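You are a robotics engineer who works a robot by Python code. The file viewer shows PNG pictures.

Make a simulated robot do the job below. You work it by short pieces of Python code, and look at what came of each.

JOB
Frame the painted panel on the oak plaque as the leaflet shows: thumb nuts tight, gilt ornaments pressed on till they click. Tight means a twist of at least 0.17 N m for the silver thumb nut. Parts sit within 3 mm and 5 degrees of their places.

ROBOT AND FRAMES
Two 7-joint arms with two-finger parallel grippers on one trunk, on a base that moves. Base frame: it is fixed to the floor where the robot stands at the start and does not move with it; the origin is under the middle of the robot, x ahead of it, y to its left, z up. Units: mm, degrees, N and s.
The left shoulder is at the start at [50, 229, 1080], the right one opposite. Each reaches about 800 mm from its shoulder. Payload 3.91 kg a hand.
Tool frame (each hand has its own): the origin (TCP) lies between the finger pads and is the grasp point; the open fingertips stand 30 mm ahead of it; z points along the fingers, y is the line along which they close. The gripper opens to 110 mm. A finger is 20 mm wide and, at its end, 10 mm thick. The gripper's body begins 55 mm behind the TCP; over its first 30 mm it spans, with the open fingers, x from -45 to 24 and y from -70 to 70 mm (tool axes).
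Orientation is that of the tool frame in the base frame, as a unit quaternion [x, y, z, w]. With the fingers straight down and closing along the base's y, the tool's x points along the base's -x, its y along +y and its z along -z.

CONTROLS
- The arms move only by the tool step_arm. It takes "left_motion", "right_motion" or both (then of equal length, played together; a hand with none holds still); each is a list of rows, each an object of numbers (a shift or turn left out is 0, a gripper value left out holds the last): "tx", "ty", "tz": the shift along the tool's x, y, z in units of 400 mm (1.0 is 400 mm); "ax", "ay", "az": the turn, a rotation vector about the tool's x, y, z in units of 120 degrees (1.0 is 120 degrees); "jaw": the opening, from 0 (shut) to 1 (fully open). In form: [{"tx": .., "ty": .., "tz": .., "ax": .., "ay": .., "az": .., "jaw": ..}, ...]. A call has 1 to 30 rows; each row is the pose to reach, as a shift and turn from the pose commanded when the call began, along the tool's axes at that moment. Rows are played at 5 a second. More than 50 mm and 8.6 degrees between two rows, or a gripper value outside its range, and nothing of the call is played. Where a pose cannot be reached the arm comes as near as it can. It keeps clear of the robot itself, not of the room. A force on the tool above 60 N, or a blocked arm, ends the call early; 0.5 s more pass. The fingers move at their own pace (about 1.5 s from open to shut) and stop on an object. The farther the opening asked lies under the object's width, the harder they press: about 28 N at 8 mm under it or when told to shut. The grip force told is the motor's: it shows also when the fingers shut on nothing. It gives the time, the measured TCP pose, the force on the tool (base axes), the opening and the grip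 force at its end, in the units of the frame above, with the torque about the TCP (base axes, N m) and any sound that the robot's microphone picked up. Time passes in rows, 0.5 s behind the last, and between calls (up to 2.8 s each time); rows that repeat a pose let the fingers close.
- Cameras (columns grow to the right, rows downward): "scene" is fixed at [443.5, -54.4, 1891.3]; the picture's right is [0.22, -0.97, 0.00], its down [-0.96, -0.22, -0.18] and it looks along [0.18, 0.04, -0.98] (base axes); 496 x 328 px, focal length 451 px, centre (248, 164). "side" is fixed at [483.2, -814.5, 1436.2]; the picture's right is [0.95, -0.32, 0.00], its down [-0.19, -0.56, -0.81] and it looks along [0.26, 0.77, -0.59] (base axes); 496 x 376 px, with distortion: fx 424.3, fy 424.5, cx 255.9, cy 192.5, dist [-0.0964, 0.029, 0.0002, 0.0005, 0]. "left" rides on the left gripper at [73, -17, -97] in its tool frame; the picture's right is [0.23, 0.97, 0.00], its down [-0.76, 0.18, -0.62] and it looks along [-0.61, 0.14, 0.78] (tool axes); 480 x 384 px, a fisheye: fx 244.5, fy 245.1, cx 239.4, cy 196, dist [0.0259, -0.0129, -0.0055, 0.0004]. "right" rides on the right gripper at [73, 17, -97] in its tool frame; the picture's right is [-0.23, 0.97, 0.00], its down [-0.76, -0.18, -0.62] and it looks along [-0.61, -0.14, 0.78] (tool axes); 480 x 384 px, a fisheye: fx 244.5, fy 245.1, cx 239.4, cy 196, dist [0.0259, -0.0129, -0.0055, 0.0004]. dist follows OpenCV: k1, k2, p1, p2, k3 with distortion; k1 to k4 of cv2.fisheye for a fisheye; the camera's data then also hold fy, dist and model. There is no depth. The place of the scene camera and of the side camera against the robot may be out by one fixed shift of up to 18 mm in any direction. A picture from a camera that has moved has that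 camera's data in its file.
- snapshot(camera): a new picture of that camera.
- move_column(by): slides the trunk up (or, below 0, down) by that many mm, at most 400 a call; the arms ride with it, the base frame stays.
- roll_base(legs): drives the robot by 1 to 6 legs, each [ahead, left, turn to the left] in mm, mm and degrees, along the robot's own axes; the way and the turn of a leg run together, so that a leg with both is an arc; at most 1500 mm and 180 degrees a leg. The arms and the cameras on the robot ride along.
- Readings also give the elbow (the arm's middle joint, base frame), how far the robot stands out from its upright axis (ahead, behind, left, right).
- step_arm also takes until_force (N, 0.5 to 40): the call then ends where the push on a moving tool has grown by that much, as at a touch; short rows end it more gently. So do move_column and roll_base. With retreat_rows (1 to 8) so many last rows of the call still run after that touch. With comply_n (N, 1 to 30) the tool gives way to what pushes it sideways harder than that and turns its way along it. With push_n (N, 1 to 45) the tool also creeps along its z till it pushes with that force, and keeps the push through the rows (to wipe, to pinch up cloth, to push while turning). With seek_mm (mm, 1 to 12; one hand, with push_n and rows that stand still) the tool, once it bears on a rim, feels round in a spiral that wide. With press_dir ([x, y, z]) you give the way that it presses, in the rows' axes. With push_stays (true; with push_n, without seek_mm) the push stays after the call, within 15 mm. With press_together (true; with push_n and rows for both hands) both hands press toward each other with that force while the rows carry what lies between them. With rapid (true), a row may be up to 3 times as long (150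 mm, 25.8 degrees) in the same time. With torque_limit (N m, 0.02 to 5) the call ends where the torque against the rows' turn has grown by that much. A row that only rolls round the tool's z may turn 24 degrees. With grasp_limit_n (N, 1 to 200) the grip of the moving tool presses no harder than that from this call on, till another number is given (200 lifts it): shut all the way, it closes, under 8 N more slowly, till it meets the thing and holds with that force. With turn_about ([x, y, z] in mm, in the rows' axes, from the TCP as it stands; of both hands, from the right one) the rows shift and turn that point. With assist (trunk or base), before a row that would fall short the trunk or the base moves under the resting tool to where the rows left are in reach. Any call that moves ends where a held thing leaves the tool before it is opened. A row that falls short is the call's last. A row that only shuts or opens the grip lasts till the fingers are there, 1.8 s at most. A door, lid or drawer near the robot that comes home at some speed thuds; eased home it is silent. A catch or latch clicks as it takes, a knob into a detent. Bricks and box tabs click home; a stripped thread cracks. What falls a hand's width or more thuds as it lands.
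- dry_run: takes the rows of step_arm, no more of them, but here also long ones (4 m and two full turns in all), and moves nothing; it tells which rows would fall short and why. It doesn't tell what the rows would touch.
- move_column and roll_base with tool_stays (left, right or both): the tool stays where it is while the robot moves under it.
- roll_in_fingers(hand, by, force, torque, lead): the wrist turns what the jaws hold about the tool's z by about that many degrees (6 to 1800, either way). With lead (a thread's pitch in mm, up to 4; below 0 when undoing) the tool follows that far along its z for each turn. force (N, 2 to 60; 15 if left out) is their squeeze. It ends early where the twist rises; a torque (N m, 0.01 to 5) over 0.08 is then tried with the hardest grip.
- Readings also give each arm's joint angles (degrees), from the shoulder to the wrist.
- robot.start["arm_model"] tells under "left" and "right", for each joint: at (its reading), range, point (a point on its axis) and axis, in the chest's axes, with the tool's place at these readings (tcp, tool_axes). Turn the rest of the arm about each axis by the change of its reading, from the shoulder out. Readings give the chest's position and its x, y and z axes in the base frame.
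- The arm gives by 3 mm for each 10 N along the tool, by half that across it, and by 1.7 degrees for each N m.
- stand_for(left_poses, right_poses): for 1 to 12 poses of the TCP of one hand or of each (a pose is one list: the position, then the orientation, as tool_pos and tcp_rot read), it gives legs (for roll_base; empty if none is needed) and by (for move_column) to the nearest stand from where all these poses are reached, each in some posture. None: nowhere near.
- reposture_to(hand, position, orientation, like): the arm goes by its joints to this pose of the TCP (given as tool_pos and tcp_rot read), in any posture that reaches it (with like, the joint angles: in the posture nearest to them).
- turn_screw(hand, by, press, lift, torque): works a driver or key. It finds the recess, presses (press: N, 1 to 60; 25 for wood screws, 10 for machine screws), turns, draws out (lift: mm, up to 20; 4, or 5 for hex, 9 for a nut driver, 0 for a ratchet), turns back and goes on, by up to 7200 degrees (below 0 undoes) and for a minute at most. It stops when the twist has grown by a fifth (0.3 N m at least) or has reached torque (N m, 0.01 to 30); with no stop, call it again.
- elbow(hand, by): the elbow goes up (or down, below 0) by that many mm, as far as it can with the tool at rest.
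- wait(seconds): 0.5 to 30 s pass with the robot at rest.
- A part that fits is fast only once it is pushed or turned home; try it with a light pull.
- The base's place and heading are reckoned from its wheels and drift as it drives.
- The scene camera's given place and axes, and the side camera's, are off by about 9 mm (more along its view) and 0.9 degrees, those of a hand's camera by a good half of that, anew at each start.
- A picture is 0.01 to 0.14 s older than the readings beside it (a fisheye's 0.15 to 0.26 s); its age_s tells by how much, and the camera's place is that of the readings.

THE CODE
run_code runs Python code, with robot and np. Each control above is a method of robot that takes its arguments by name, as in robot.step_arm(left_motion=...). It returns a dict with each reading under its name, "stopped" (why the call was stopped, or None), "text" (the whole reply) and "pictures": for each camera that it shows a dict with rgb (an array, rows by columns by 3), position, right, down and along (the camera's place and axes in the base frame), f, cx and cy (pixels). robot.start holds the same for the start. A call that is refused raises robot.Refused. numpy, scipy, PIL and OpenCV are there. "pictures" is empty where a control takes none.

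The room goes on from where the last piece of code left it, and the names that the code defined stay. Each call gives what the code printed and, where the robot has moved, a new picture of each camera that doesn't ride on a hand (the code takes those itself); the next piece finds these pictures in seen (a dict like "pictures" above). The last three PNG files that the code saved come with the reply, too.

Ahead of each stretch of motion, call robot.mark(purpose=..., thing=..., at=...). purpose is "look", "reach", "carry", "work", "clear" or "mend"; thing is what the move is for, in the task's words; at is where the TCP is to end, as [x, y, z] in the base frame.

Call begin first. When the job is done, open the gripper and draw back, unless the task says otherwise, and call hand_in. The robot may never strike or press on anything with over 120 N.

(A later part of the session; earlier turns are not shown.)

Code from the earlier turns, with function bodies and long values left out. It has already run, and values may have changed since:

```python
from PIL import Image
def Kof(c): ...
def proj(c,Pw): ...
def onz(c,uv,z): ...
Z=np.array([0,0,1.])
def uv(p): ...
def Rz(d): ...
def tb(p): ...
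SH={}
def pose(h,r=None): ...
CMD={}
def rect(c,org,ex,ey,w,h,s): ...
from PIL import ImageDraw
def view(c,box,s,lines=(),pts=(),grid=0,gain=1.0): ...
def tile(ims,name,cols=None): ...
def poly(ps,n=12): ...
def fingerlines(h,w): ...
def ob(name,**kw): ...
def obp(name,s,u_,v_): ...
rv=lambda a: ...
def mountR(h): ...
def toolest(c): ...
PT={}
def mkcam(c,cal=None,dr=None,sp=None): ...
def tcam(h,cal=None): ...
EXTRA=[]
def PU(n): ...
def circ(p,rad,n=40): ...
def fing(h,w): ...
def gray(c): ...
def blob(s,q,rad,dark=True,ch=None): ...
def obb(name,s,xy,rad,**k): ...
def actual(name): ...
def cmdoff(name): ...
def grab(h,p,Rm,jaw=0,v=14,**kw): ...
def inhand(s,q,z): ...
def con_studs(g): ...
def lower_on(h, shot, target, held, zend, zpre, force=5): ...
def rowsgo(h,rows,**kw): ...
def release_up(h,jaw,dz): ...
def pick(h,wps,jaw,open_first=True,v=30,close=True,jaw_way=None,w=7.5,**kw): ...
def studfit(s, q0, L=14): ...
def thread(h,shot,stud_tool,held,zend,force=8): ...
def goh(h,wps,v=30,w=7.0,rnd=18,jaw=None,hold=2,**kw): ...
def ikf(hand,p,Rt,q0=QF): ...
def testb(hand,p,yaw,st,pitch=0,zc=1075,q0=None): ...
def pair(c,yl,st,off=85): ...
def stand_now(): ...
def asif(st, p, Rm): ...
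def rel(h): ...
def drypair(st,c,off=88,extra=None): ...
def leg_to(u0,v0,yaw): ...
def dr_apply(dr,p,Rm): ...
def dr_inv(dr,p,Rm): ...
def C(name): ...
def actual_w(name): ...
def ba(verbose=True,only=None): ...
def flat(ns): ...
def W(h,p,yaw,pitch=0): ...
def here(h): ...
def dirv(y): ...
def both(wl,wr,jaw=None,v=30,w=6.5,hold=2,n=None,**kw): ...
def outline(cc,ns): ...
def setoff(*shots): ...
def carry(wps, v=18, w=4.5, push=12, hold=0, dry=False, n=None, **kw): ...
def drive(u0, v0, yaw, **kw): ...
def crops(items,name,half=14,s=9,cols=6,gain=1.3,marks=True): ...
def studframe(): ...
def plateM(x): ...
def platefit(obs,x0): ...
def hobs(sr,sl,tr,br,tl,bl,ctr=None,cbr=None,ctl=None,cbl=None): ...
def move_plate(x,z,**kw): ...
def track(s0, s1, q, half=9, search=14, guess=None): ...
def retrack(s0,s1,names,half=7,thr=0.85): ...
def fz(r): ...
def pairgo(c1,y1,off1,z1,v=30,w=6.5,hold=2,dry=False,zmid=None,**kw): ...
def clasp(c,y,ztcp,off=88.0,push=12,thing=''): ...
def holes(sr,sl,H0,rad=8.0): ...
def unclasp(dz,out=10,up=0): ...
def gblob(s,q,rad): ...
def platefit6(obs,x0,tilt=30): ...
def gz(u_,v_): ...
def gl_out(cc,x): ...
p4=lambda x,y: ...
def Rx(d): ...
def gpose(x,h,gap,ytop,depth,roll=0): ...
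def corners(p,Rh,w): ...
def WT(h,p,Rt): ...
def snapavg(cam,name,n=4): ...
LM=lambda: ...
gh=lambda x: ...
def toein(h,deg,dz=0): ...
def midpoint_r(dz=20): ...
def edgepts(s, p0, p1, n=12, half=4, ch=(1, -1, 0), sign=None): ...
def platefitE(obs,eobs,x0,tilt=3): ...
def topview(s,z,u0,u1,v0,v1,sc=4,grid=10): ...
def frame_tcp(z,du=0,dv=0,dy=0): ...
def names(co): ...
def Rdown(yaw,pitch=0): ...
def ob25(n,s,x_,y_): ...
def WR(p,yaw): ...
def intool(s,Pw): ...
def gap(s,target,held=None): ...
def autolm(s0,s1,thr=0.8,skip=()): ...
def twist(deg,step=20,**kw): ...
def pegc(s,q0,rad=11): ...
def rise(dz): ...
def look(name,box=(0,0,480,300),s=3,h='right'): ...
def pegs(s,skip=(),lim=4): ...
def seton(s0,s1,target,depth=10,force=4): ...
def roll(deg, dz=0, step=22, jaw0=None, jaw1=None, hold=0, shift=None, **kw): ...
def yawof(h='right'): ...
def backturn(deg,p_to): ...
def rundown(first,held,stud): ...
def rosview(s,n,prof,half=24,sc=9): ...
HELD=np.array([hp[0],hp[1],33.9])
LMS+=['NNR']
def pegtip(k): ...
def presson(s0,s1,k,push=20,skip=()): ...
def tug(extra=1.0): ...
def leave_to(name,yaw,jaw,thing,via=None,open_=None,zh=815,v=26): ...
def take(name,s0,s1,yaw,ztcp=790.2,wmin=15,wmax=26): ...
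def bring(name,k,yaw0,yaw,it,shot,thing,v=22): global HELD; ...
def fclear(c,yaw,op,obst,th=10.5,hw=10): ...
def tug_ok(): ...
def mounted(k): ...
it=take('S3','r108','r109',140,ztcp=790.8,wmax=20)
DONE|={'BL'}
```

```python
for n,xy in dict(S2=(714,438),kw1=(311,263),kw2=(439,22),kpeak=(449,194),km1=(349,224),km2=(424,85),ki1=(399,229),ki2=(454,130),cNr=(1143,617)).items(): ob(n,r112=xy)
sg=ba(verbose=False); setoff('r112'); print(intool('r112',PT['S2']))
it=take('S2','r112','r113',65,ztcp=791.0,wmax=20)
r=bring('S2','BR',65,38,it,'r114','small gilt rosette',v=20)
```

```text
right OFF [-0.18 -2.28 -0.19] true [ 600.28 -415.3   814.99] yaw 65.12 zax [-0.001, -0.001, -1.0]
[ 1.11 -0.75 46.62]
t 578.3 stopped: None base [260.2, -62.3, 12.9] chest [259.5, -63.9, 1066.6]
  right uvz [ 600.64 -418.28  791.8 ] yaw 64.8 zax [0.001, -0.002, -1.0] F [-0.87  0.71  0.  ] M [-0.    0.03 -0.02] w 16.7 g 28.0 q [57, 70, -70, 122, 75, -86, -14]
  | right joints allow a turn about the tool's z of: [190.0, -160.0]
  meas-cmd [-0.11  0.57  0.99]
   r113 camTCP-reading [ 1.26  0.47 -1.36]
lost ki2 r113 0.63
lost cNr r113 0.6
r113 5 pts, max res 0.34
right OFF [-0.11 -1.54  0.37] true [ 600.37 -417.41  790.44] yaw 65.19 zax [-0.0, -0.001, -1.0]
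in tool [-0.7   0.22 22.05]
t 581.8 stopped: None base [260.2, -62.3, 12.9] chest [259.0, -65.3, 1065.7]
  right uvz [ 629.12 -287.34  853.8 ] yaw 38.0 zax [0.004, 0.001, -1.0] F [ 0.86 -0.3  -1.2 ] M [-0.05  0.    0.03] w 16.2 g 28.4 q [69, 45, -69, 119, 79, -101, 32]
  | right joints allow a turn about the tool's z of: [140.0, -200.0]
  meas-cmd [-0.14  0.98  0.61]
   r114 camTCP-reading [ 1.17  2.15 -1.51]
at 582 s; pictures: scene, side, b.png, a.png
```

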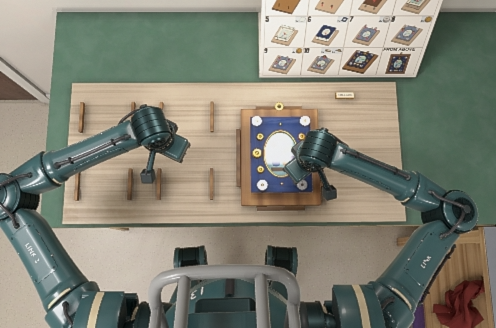

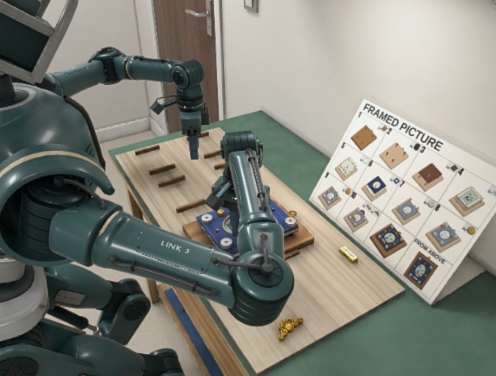

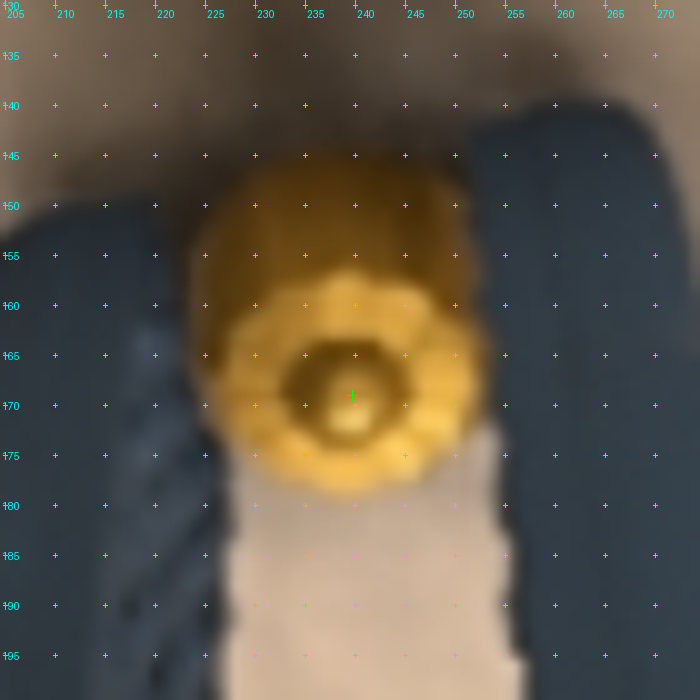

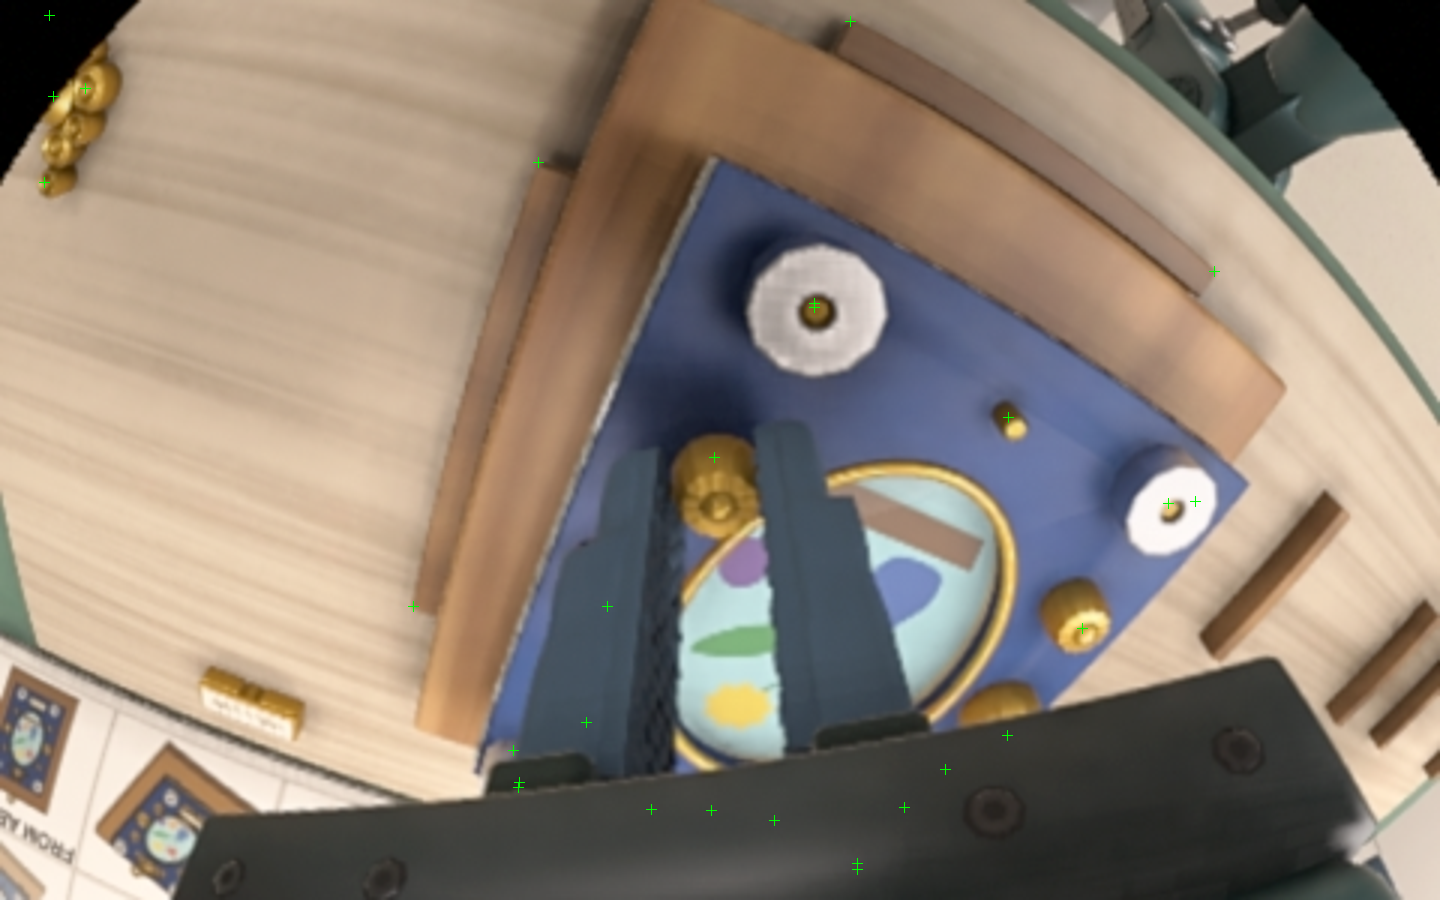

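```python
DONE|={'BR'}
HELD[:2]=np.ravel(onz(tcam('right'),[239.1,168.4],22.1))[:2]
print(pegs('r114'))
for n,xy in dict(NNR=(817,311),sNLt=(1171,508),rBL=(1085,633),cRn=(540,165),cRf=(414,607),cNr=(852,22),cNl=(1216,274)).items(): ob(n,r114=xy)
EXTRA.append(lambda P:np.r_[(P('rBL')-P('gBL'))[:2]/0.3,(P('rBL')-P('rL'))[2]/0.4])
sg=ba(verbose=False); setoff('r114'); print(HELD,uv(gap('r114',pegtip('BR'))))
robot.mark(purpose='work',thing='small gilt rosette',at=(pose('right')[0]-12*Z).tolist())
r=presson('r114','r115','BR')
```

```text
['B']
right OFF [-0.1  -1.68  0.8 ] true [ 627.92 -286.55  852.39] yaw 38.42 zax [0.004, -0.0, -1.0]
[-0.25 -0.03 32.84] [ 0.66 -0.31 -2.48]
t 582.8 stopped: None base [260.2, -62.3, 12.9] chest [259.0, -65.4, 1065.7]
  right uvz [ 629.75 -286.35  850.9 ] yaw 38.0 zax [0.006, 0.001, -1.0] F [0.45 1.54 0.  ] M [ 0.01 -0.01  0.01] w 16.2 g 28.1 q [68, 45, -70, 118, 79, -101, 32]
  | right joints allow a turn about the tool's z of: [140.0, -200.0]
  meas-cmd [-0.17  2.28  0.49]
t 584.9 stopped: stopped in row 3 (right hand): it sank and bears again, or is held from two sides; the commanded pose is now the measured one base [260.2, -62.2, 12.9] chest [258.8, -65.4, 1065.3]
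  right uvz [ 629.44 -287.31  842.4 ] yaw 38.0 zax [0.006, 0.001, -1.0] F [ 0.41 -0.91 -0.3 ] M [-0.03  0.02  0.  ] w 16.6 g 27.6 q [67, 45, -70, 118, 77, -100, 31]
  | right joints allow a turn about the tool's z of: [140.0, -200.0]
  | the right tool went since the first touch: [0.1, -0.3, -0.8]
  | heard: snap
  | stopped in row 3 (right hand): it sank and bears again, or is held from two sides; the commanded pose is now the measured one
   r115 camTCP-reading [ 1.29 -0.35 -0.56]
r115 7 pts, max res 0.58
right OFF [-0.65  0.07  0.79] true [ 628.65 -287.29  841.61] yaw 38.42 zax [0.004, 0.0, -1.0]
gap [-0.06  0.4   8.29]
at 585 s; pictures: scene, side, a.png
```

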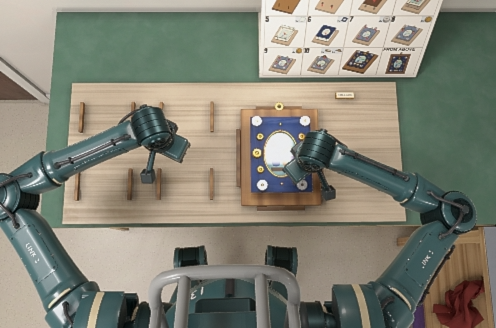

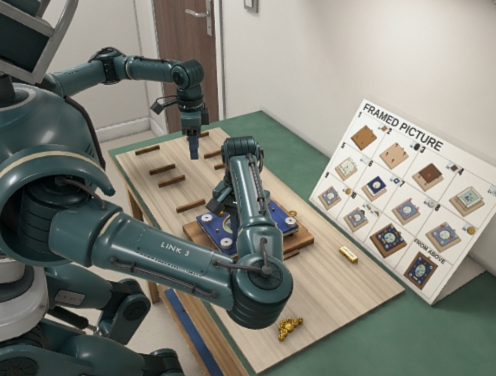

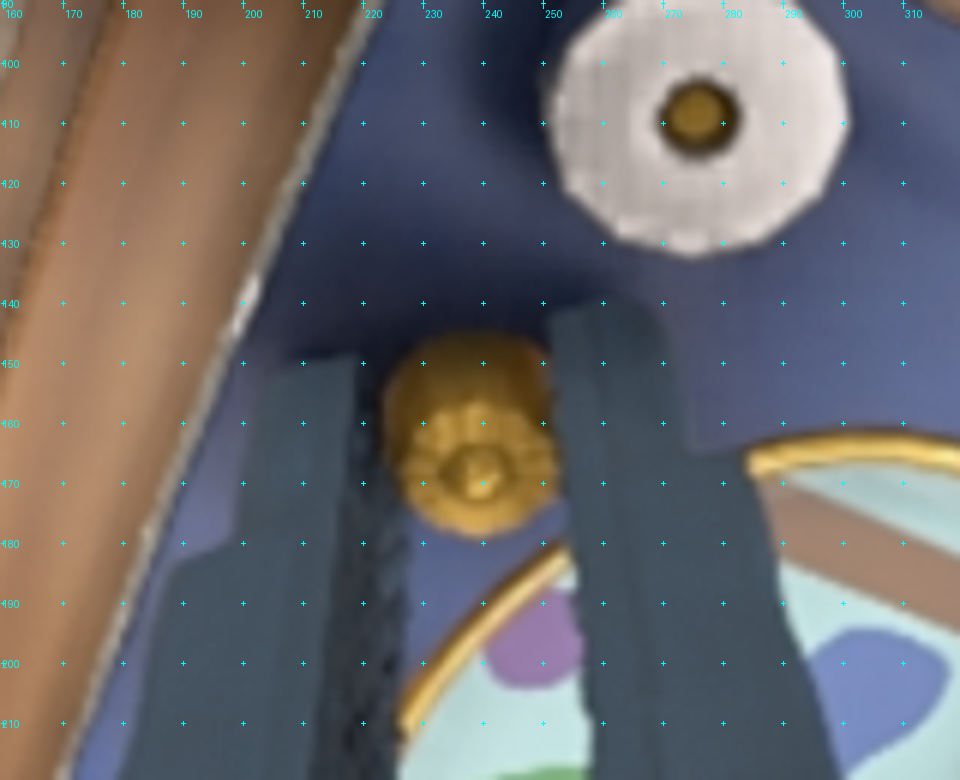

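```python
z0=pose('right')[0][2]; r=tug(1.6); okBR=('pop' not in r['text']) and bool(r['stopped']) and pose('right')[0][2]-z0<1.3; print(okBR)
A_,B_=PT['lBL'],PT['lBR']; ex=(B_-A_)/np.linalg.norm(B_-A_); up=np.cross(Z,ex); up=up*np.sin(np.radians(30))+Z*np.cos(np.radians(30))
best=[]
for s in SH:
    try:
        if SH[s]['cam'] not in('left','right'): continue
        cc=C(s)
    except Exception: continue
    for nm,al in(('10',160),('final',262),('above',365)):
        P_=A_+ex*al+up*55; q=proj(cc,[P_,P_+ex*10,P_+up*10]); c4=proj(cc,[P_+ex*a_+up*b_ for a_ in(-40,40) for b_ in(-42,42)])
        if (c4[:,0]>5).all() and (c4[:,0]<475).all() and (c4[:,1]>5).all() and (c4[:,1]<235).all() and (np.hypot(c4[:,0]-239,c4[:,1]-196)<275).all() and (P_-cc['position'])@np.array(cc['along'])>0:
            d1,d2=q[1]-q[0],q[2]-q[0]; best.append((abs(d1[0]*d2[1]-d1[1]*d2[0])**.5/10,s,nm,al))
ims=[]
for nm in('10','final','above'):
    for sc_,s,_,al in sorted([b for b in best if b[2]==nm],reverse=True)[:2]:
        print(nm,s,round(sc_,2)); ims.append(Image.fromarray(rect(C(s),A_+ex*(al-55)+up*115,ex,-up,110,115,4.2)))
tile(ims,'a.png',3)
```

```text
t 586.3 stopped: stopped in row 4 (right hand): the force on the tool changed by as much as was asked; the commanded pose now lies on the row's line, as far along as the tool got base [260.2, -62.3, 12.9] chest [259.0, -65.3, 1065.7]
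  right uvz [ 629.44 -287.31  842.4 ] yaw 38.0 zax [0.004, 0.001, -1.0] F [0.54 0.59 0.3 ] M [-0.    0.04  0.04] w 16.6 g 27.9 q [67, 45, -70, 118, 77, -100, 31]
  | right joints allow a turn about the tool's z of: [140.0, -200.0]
  | stopped in row 4 (right hand): the force on the tool changed by as much as was asked; the commanded pose now lies on the row's line, as far along as the tool got
  resync [ 0.   0.  -4.3]
rose 0.0
True
10 r3 1.19
10 r2 0.73
final r3 1.11
final r2 0.7
above r3 0.83
above r2 0.6
at 586 s; pictures: scene, side, a.png
```

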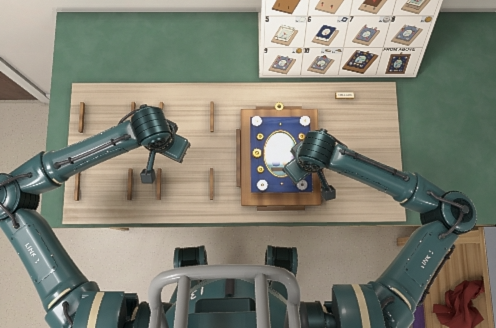

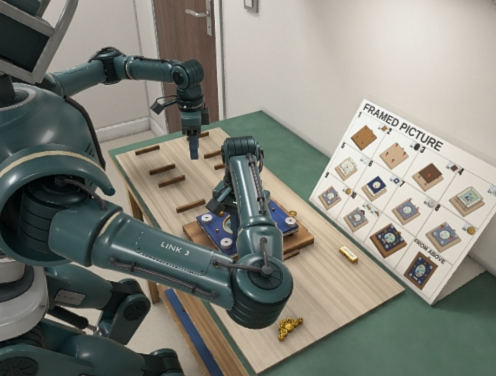

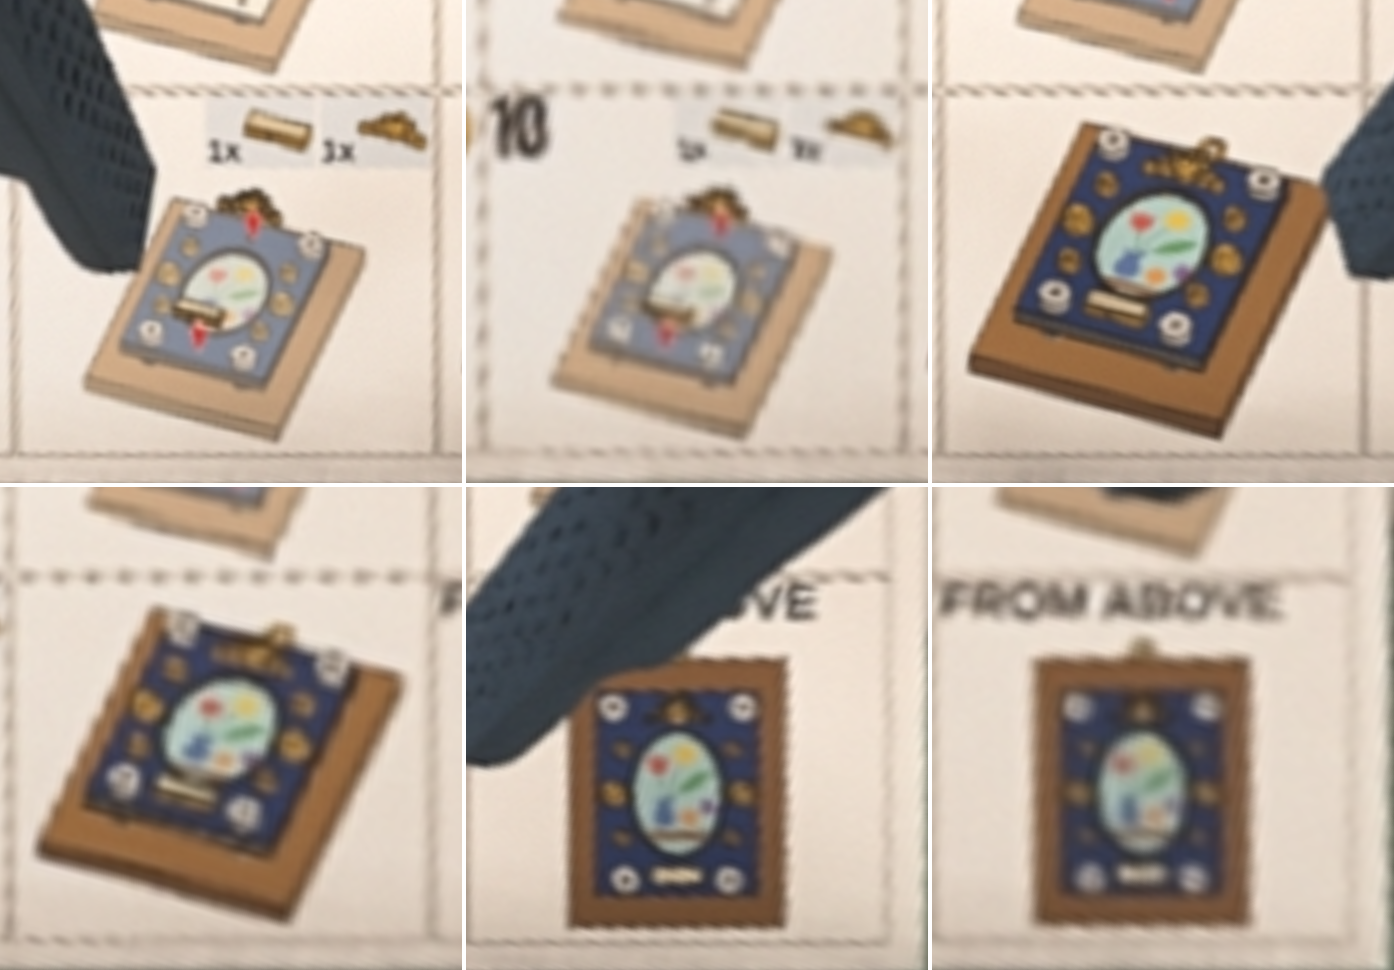

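```python
assert okBR; mounted('BR')
cs=np.array([PU(n) for n in('aFR','aNR','aNL','aFL')]); Ac=cs.mean(0); ax_=(cs[2]+cs[3]-cs[0]-cs[1])/2; Ay=np.degrees(np.arctan2(ax_[1],ax_[0])); print(Ac,Ay,np.linalg.norm(ax_))
LMS+=['aFR','aNR','aNL','aFL']
r=leave_to(Ac,Ay,28,'gilt name plate',open_=24); look('r116')
```

```text
[ 836.54 -408.13  769.01] 90.61056936296487 46.54400945298176
t 586.8 stopped: None base [260.2, -62.3, 12.9] chest [259.0, -65.4, 1065.7]
  right uvz [ 629.44 -287.31  842.4 ] yaw 38.0 zax [0.004, 0.001, -1.0] F [-0.63 -0.06 -0.7 ] M [0.01 0.02 0.01] w 24.6 g 0.1 q [67, 45, -70, 118, 77, -100, 31]
  | right joints allow a turn about the tool's z of: [140.0, -200.0]
  meas-cmd [0. 0. 0.]
t 590.7 stopped: None base [260.2, -62.3, 12.9] chest [259.0, -65.3, 1065.7]
  right uvz [ 838.3  -412.59  815.  ] yaw 90.2 zax [0.002, 0.001, -1.0] F [ 0.17 -0.14 -0.4 ] M [-0.   -0.01  0.02] w 28.3 g 0.0 q [75, 34, -71, 57, 74, -91, -69]
  | right joints allow a turn about the tool's z of: [240.0, -100.0]
  meas-cmd [ 1.61 -1.98  0.2 ]
   r116 camTCP-reading [-0.08  0.64 -1.68]
at 591 s; pictures: scene, side, a.png
```

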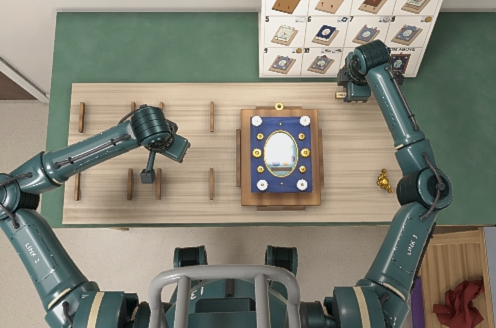

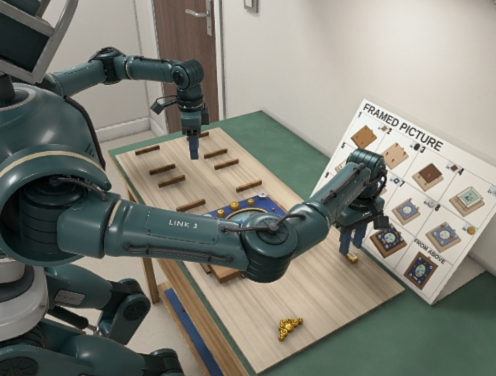

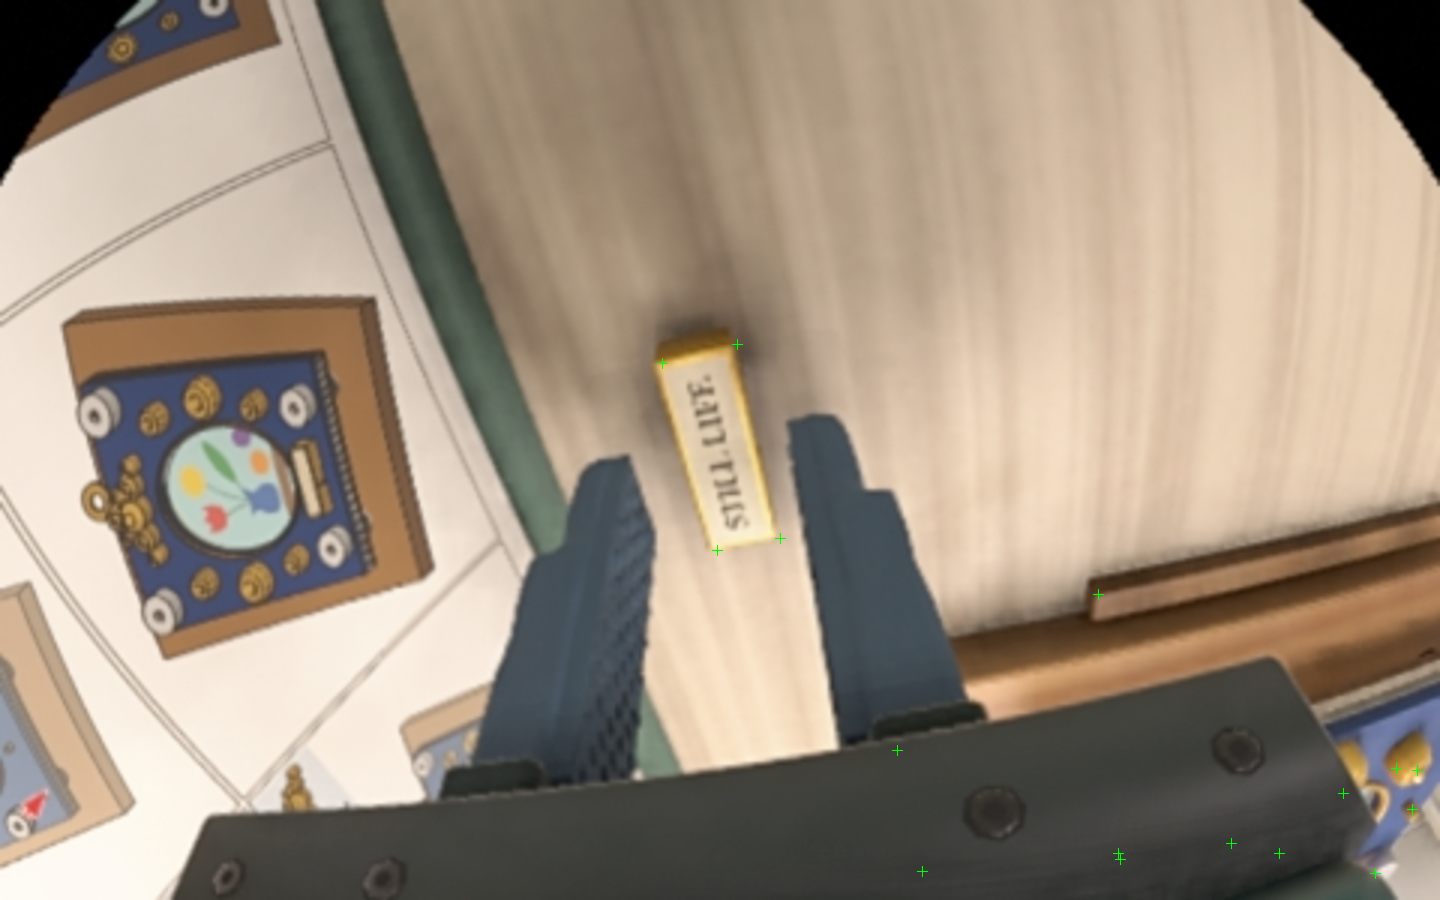

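```python
for n,xy in dict(aFR=(656,364),aNR=(731,343),aNL=(775,538),aFL=(710,550),cRf=(1092,594)).items(): ob(n,r116=xy)
sg=ba(verbose=False); setoff('r116')
AN=('aFR','aNR','aNL','aFL'); cs=np.array([PU(n) for n in AN]); Ac=cs.mean(0); ax_=(cs[2]+cs[3]-cs[0]-cs[1])/2; Ay=np.degrees(np.arctan2(ax_[1],ax_[0])); print(Ac,Ay,cs[:,2],intool('r116',tb(Ac)))
r=grab('right',*WR([Ac[0],Ac[1],791.5],Ay),jaw=0,v=7,grasp_limit_n=200)
snapavg('right','r117')
cc=C('r117'); view(SH['r117'],(195,105,285,225),8,[],[proj(cc,PT[n])[0] for n in AN],grid=5).save('b.png'); view(SH['r117'],(0,0,480,300),3,[],[proj(cc,PT[n])[0] for n in LMS]).save('a.png')
```

```text
right OFF [-0.34  1.6   0.27] true [ 836.46 -410.63  814.53] yaw 90.63 zax [-0.0, 0.001, -1.0]
[ 836.58 -408.16  768.93] 90.57585531729153 [768.5  768.4  769.5  769.32] [-2.42 -0.15 45.6 ]
t 592.7 stopped: None base [260.2, -62.3, 12.9] chest [259.0, -65.3, 1065.7]
  right uvz [ 839.43 -409.87  791.  ] yaw 90.1 zax [0.0, 0.003, -1.0] F [-0.37  0.19 -0.5 ] M [-0.   -0.02  0.  ] w 15.4 g 27.8 q [73, 32, -72, 56, 73, -89, -69]
  | right joints allow a turn about the tool's z of: [240.0, -100.0]
  meas-cmd [ 2.6  -1.74 -0.77]
   r117 camTCP-reading [-2.85  2.2  -0.49]
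at 593 s; pictures: scene, side, b.png, a.png
```

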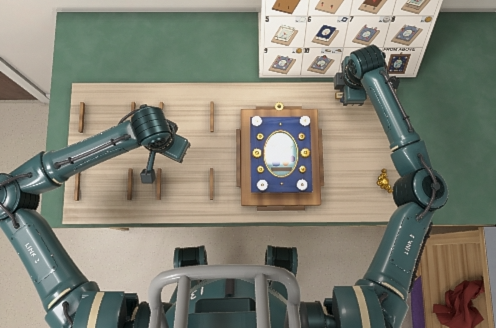

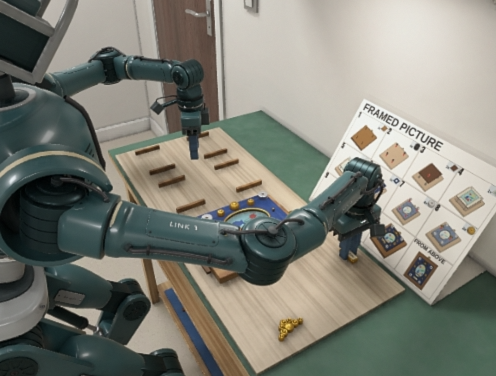

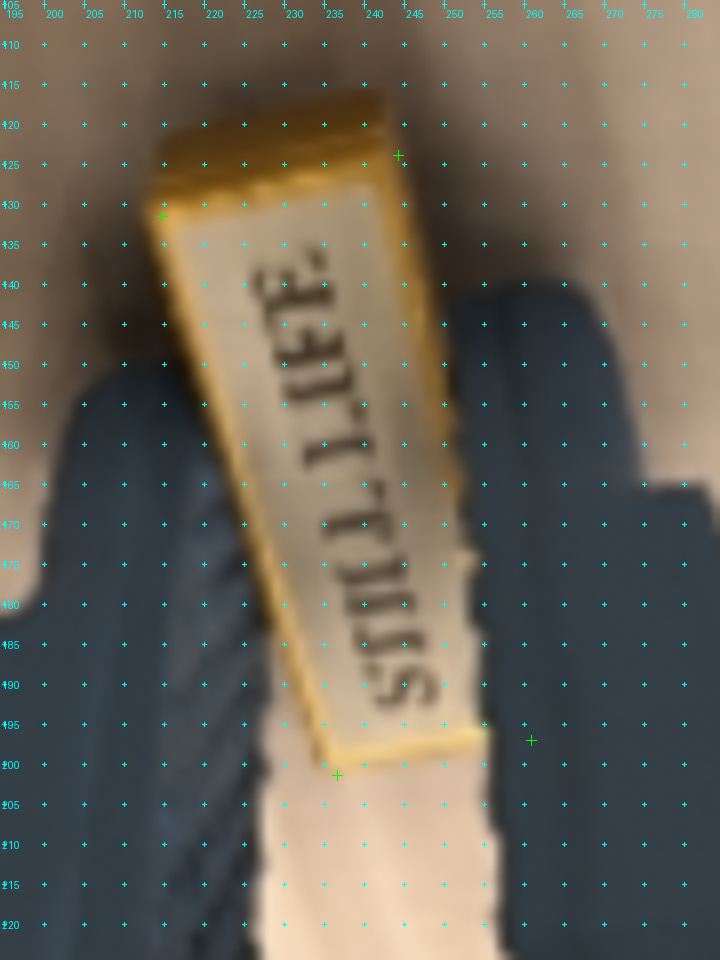

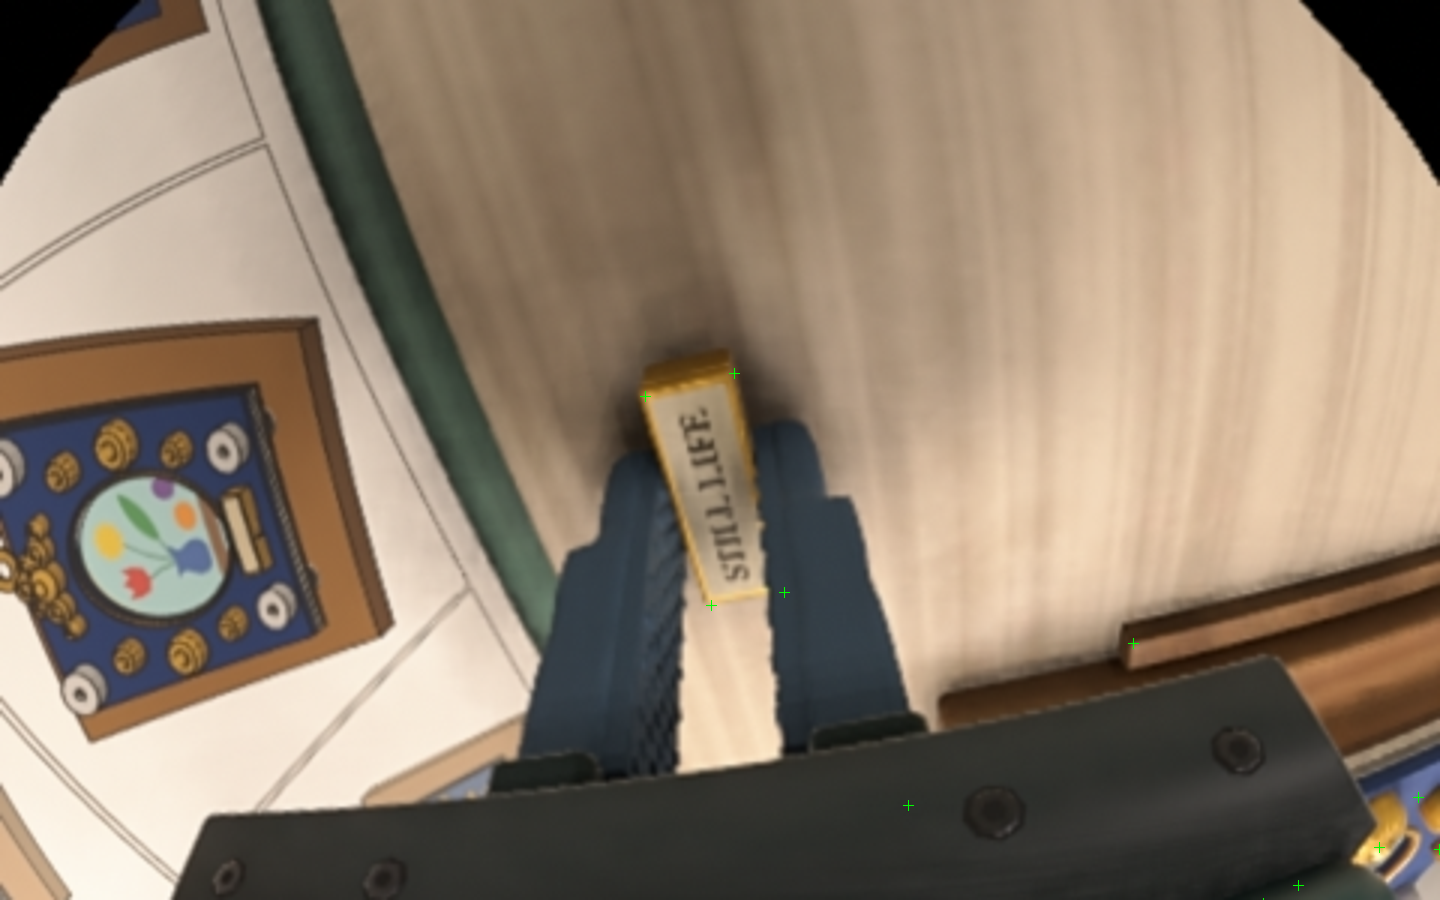

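```python
t=tcam('right')
for zt in(21,21.8,22.6):
    P3=np.array([np.ravel(onz(t,q,zt)) for q in([213.3,130.3],[243.2,123.3],[234.5,200.8])]); c3=(P3[1]+P3[2])/2; e3=P3[0]-P3[2]
    print(zt,c3,'len',np.linalg.norm(e3).round(2),'wid',np.linalg.norm(P3[0]-P3[1]).round(2),'ang',np.degrees(np.arctan2(e3[1],e3[0])).round(2))
P3=np.array([np.ravel(onz(t,q,21.8)) for q in([213.3,130.3],[243.2,123.3],[234.5,200.8])]); c3=(P3[1]+P3[2])/2
PT['A']=tb(Ac)
fy=np.degrees(np.arctan2(*(PU('gT')-PU('gB'))[1::-1])); print('frame yaw',fy,np.degrees(np.arctan2(*(PU('gL')-PU('gR'))[1::-1]))-90,studframe()[1])
for n in AN: LMS.remove(n)
r=bring('A','B',Ay,90.85,np.array([c3[0],0,21.8]),'r118','gilt name plate',v=24)
```

```text
21 [ 2.11  0.12 21.  ] len 46.56 wid 15.17 ang 0.63
21.8 [ 1.63  0.01 21.8 ] len 46.89 wid 15.27 ang 0.63
22.6 [ 1.14 -0.1  22.6 ] len 47.22 wid 15.38 ang 0.63
frame yaw 0.8362470105484586 0.7334830229575857 0.8013261143156893
t 597.4 stopped: None base [260.2, -62.3, 12.9] chest [259.2, -65.6, 1066.1]
  right uvz [ 596.06 -236.63  852.  ] yaw 90.5 zax [-0.006, 0.001, -1.0] F [-0.8   0.08  0.  ] M [-0.01  0.04  0.04] w 15.3 g 28.5 q [74, 38, -77, 122, 81, -99, -9]
  | right joints allow a turn about the tool's z of: [180.0, -160.0]
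  meas-cmd [ 1.48 -1.01 -1.47]
   r118 camTCP-reading [-0.01  1.84 -0.15]
at 597 s; pictures: scene, side, a.png
```

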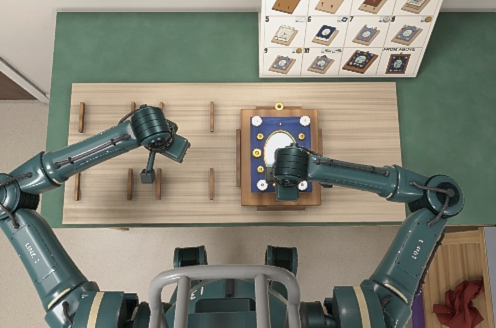

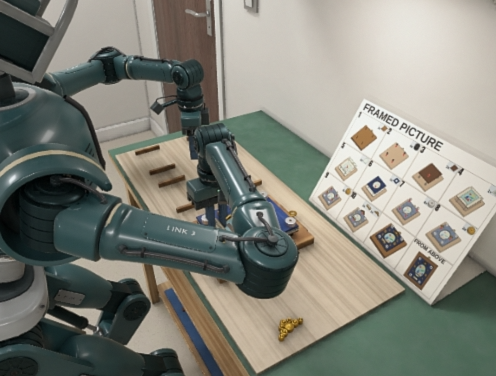

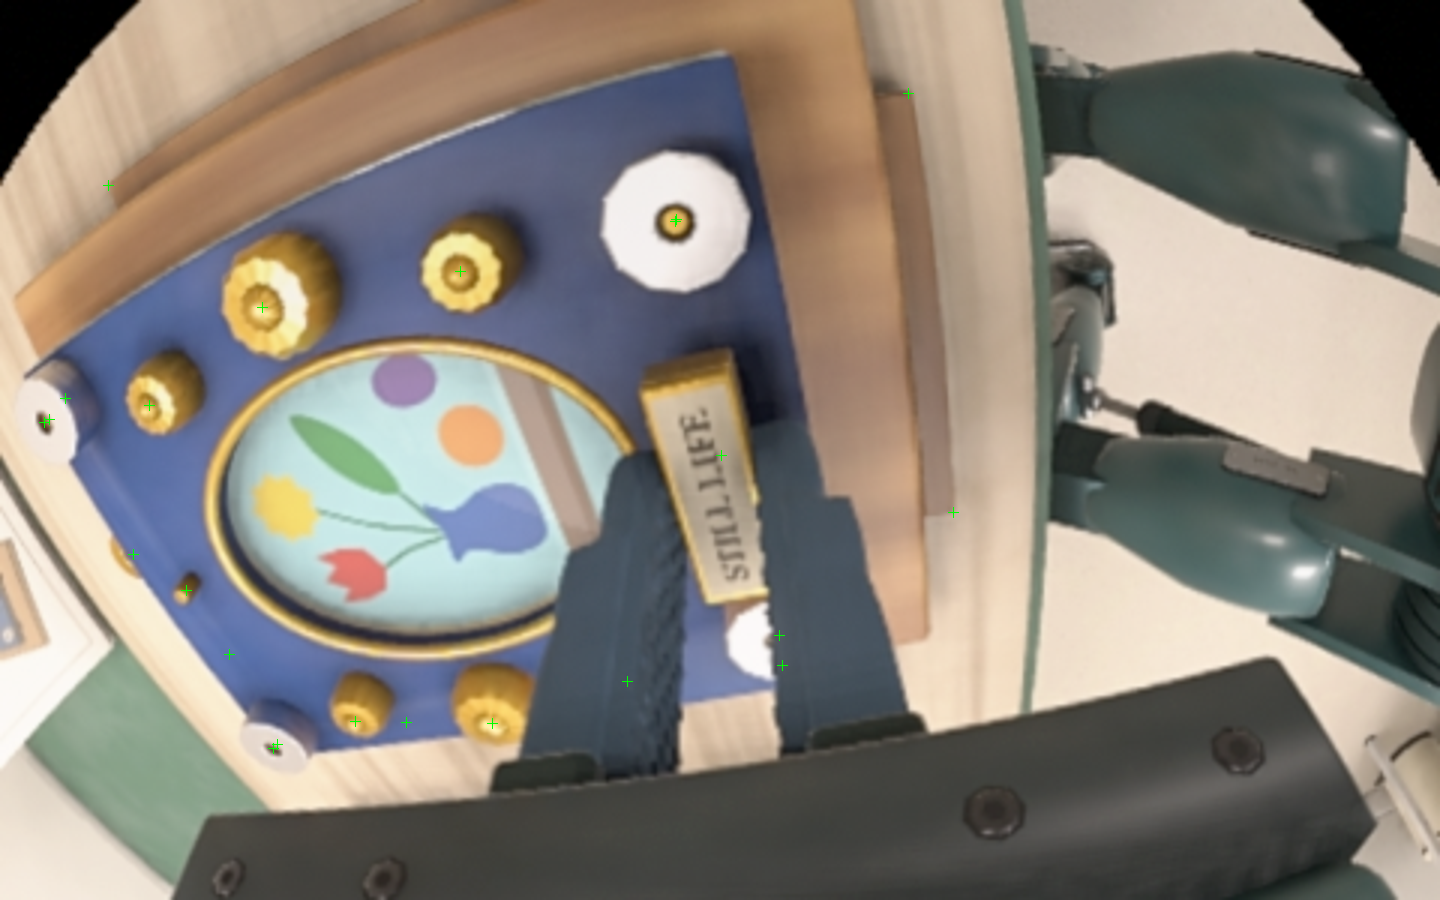

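```python
DONE|={'B'}
print(pegs('r118'))
for n,xy in dict(NNR=(675,222),rBR=(460,272),rR=(262,308),rTR=(149,405),NFR=(44,422),NFL=(273,748),cNr=(908,94),cNl=(953,512)).items(): ob(n,r118=xy)
EXTRA.append(lambda P:np.r_[(P('rBR')-P('gBR'))[:2]/0.3,(P('rTR')-P('gTR'))[:2]/0.3,(P('rBR')-P('rL'))[2]/0.6,(P('rTR')-P('rL'))[2]/0.6])
sg=ba(verbose=False); setoff('r118'); print(HELD,uv(gap('r118',pegtip('B')))); print([(k,PU('r'+k)[2].round(1)) for k in('L','R','TL','TR','BL','BR')])
CMD['right']=(CMD['right'][0],Rz(0.5)@CMD['right'][1]) if False else CMD['right']
robot.mark(purpose='work',thing='gilt name plate',at=(pose('right')[0]-12*Z).tolist())
r=presson('r118','r119','B')
```

```text
['T']
right OFF [-1.44  0.12  1.47] true [ 594.18 -235.9   852.  ] yaw 91.0 zax [-0.005, 0.001, -1.0]
[ 1.63  0.   33.13] [-0.76  1.14 -1.83]
[('L', np.float64(819.1)), ('R', np.float64(819.3)), ('TL', np.float64(819.1)), ('TR', np.float64(819.0)), ('BL', np.float64(819.3)), ('BR', np.float64(819.1))]
t 598.5 stopped: None base [260.2, -62.3, 12.9] chest [259.2, -65.6, 1066.1]
  right uvz [ 594.59 -234.05  849.2 ] yaw 90.5 zax [-0.006, 0.001, -1.0] F [-0.24 -0.15 -0.7 ] M [-0.01 -0.02  0.  ] w 15.3 g 28.1 q [73, 38, -77, 122, 80, -99, -8]
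  | right joints allow a turn about the tool's z of: [180.0, -160.0]
  meas-cmd [ 0.78  0.44 -2.14]
t 600.6 stopped: stopped in row 3 (right hand): it sank and bears again, or is held from two sides; the commanded pose is now the measured one base [260.1, -62.3, 12.9] chest [258.8, -65.6, 1065.8]
  right uvz [ 595.01 -234.04  841.8 ] yaw 90.6 zax [-0.002, -0.001, -1.0] F [-4.12 -0.1   0.4 ] M [ 0.02 -0.08 -0.03] w 15.3 g 28.2 q [72, 38, -78, 122, 79, -98, -9]
  | right joints allow a turn about the tool's z of: [180.0, -160.0]
  | the right tool went since the first touch: [-0.2, -0.1, -0.8]
  | heard: snap
  | stopped in row 3 (right hand): it sank and bears again, or is held from two sides; the commanded pose is now the measured one
   r119 camTCP-reading [ 1.4   0.3  -1.02]
r119 8 pts, max res 0.22
right OFF [-0.32  0.3   0.68] true [ 593.47 -234.51  841.12] yaw 91.04 zax [-0.002, 0.0, -1.0]
gap [-0.13 -0.23  9.07]
at 601 s; pictures: scene, side, a.png
```

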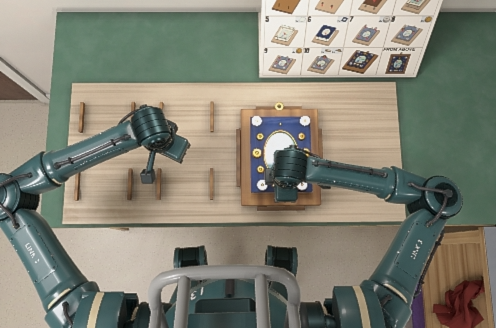

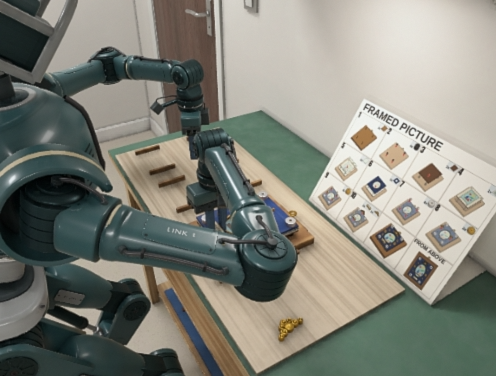

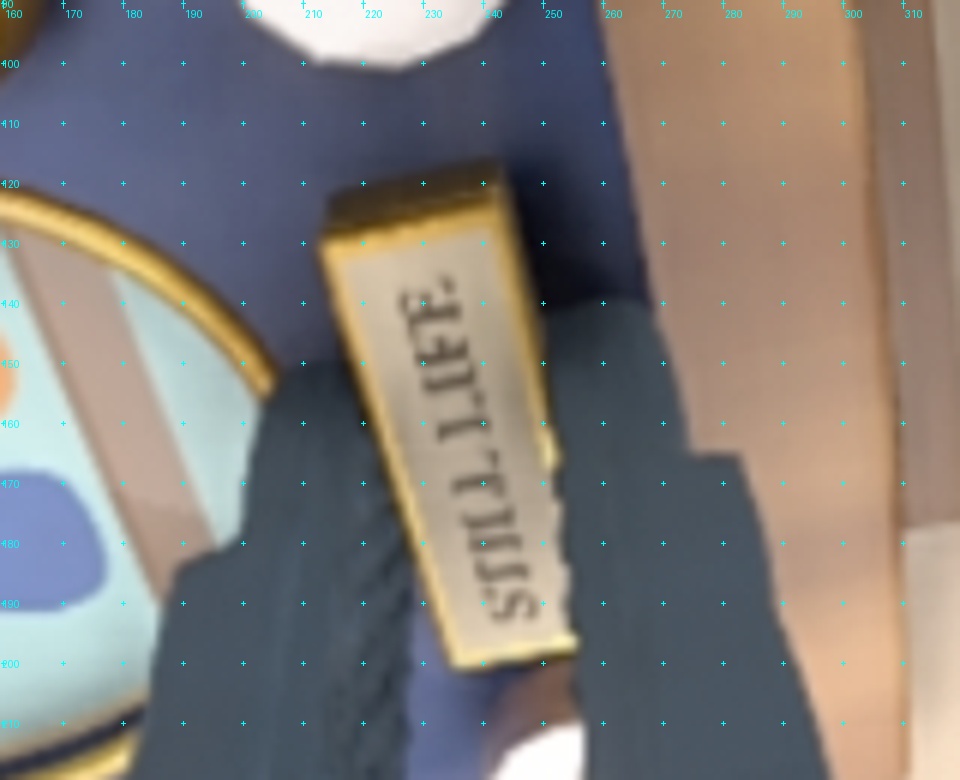

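```python
z0=pose('right')[0][2]; r=tug(1.4); okB=('pop' not in r['text']) and bool(r['stopped']) and pose('right')[0][2]-z0<1.3; print(okB)
KN=('w1','m1','i1','peak','i2','m2','w2'); K={n:PU('k'+n) for n in KN+('boss',)}
ky=np.degrees(np.arctan2(*((K['w1']-K['w2'])*2+(K['m1']-K['m2'])+(K['i1']-K['i2']))[1::-1]))+90; print('crest yaw',ky)
for n in K: print(n,(Rz(-ky)@(K[n]-K['boss']))[:2],K[n][2])
def crestview(s,z):
    ex=tb(dirv(ky-90)); ey=-tb(dirv(ky)); o=tb(np.r_[K['boss'][:2],z])-ex*36-ey*26
    im=Image.fromarray(rect(C(s),o,ex,ey,72,44,9)); d_=ImageDraw.Draw(im)
    for a_ in range(-35,36,5):
        for b_ in range(-15,26,5):
            X,Y_=(36+a_)*9,(26-b_)*9; d_.line([(X-2,Y_),(X+2,Y_)],fill='cyan'); d_.line([(X,Y_-2),(X,Y_+2)],fill='cyan')
    d_.ellipse([(36-10)*9,(26-10)*9,(36+10)*9,(26+10)*9],outline='red'); d_.text((4,4),'%s z=%g'%(s,z),fill='blue'); return im
tile([crestview('r83',765),crestview('r84',765),crestview('r108',765),crestview('r112',765),view(SH['r104'],(425,135,480,195),7,gain=1.2),view(SH['r96'],(415,20,480,80),7,gain=1.2)],'a.png',2)
```

```text
t 602.1 stopped: stopped in row 5 (right hand): the force on the tool changed by as much as was asked; the commanded pose now lies on the row's line, as far along as the tool got base [260.2, -62.2, 12.9] chest [259.1, -65.6, 1066.1]
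  right uvz [ 594.91 -234.01  841.8 ] yaw 90.6 zax [0.0, 0.0, -1.0] F [-0.09  0.94  0.4 ] M [ 0.    0.01 -0.02] w 15.3 g 27.9 q [72, 38, -78, 122, 79, -98, -9]
  | right joints allow a turn about the tool's z of: [180.0, -160.0]
  | stopped in row 5 (right hand): the force on the tool changed by as much as was asked; the commanded pose now lies on the row's line, as far along as the tool got
  resync [-0.1   0.02 -4.3 ]
rose 0.0
True
crest yaw 104.44253758850888
w1 [ -4.56 -26.85] 767.4897656975053
m1 [ -0.41 -15.62] 766.9971218687081
i1 [  9.72 -10.83] 767.5908353479806
peak [15.07  0.04] 766.776085538248
i2 [ 9.76 11.33] 767.5055113608108
m2 [-0.46 15.8 ] 766.9107669607974
w2 [-4.55 27.48] 766.9388861280423
boss [0. 0.] 766.7595383969973
at 602 s; pictures: scene, side, a.png
```

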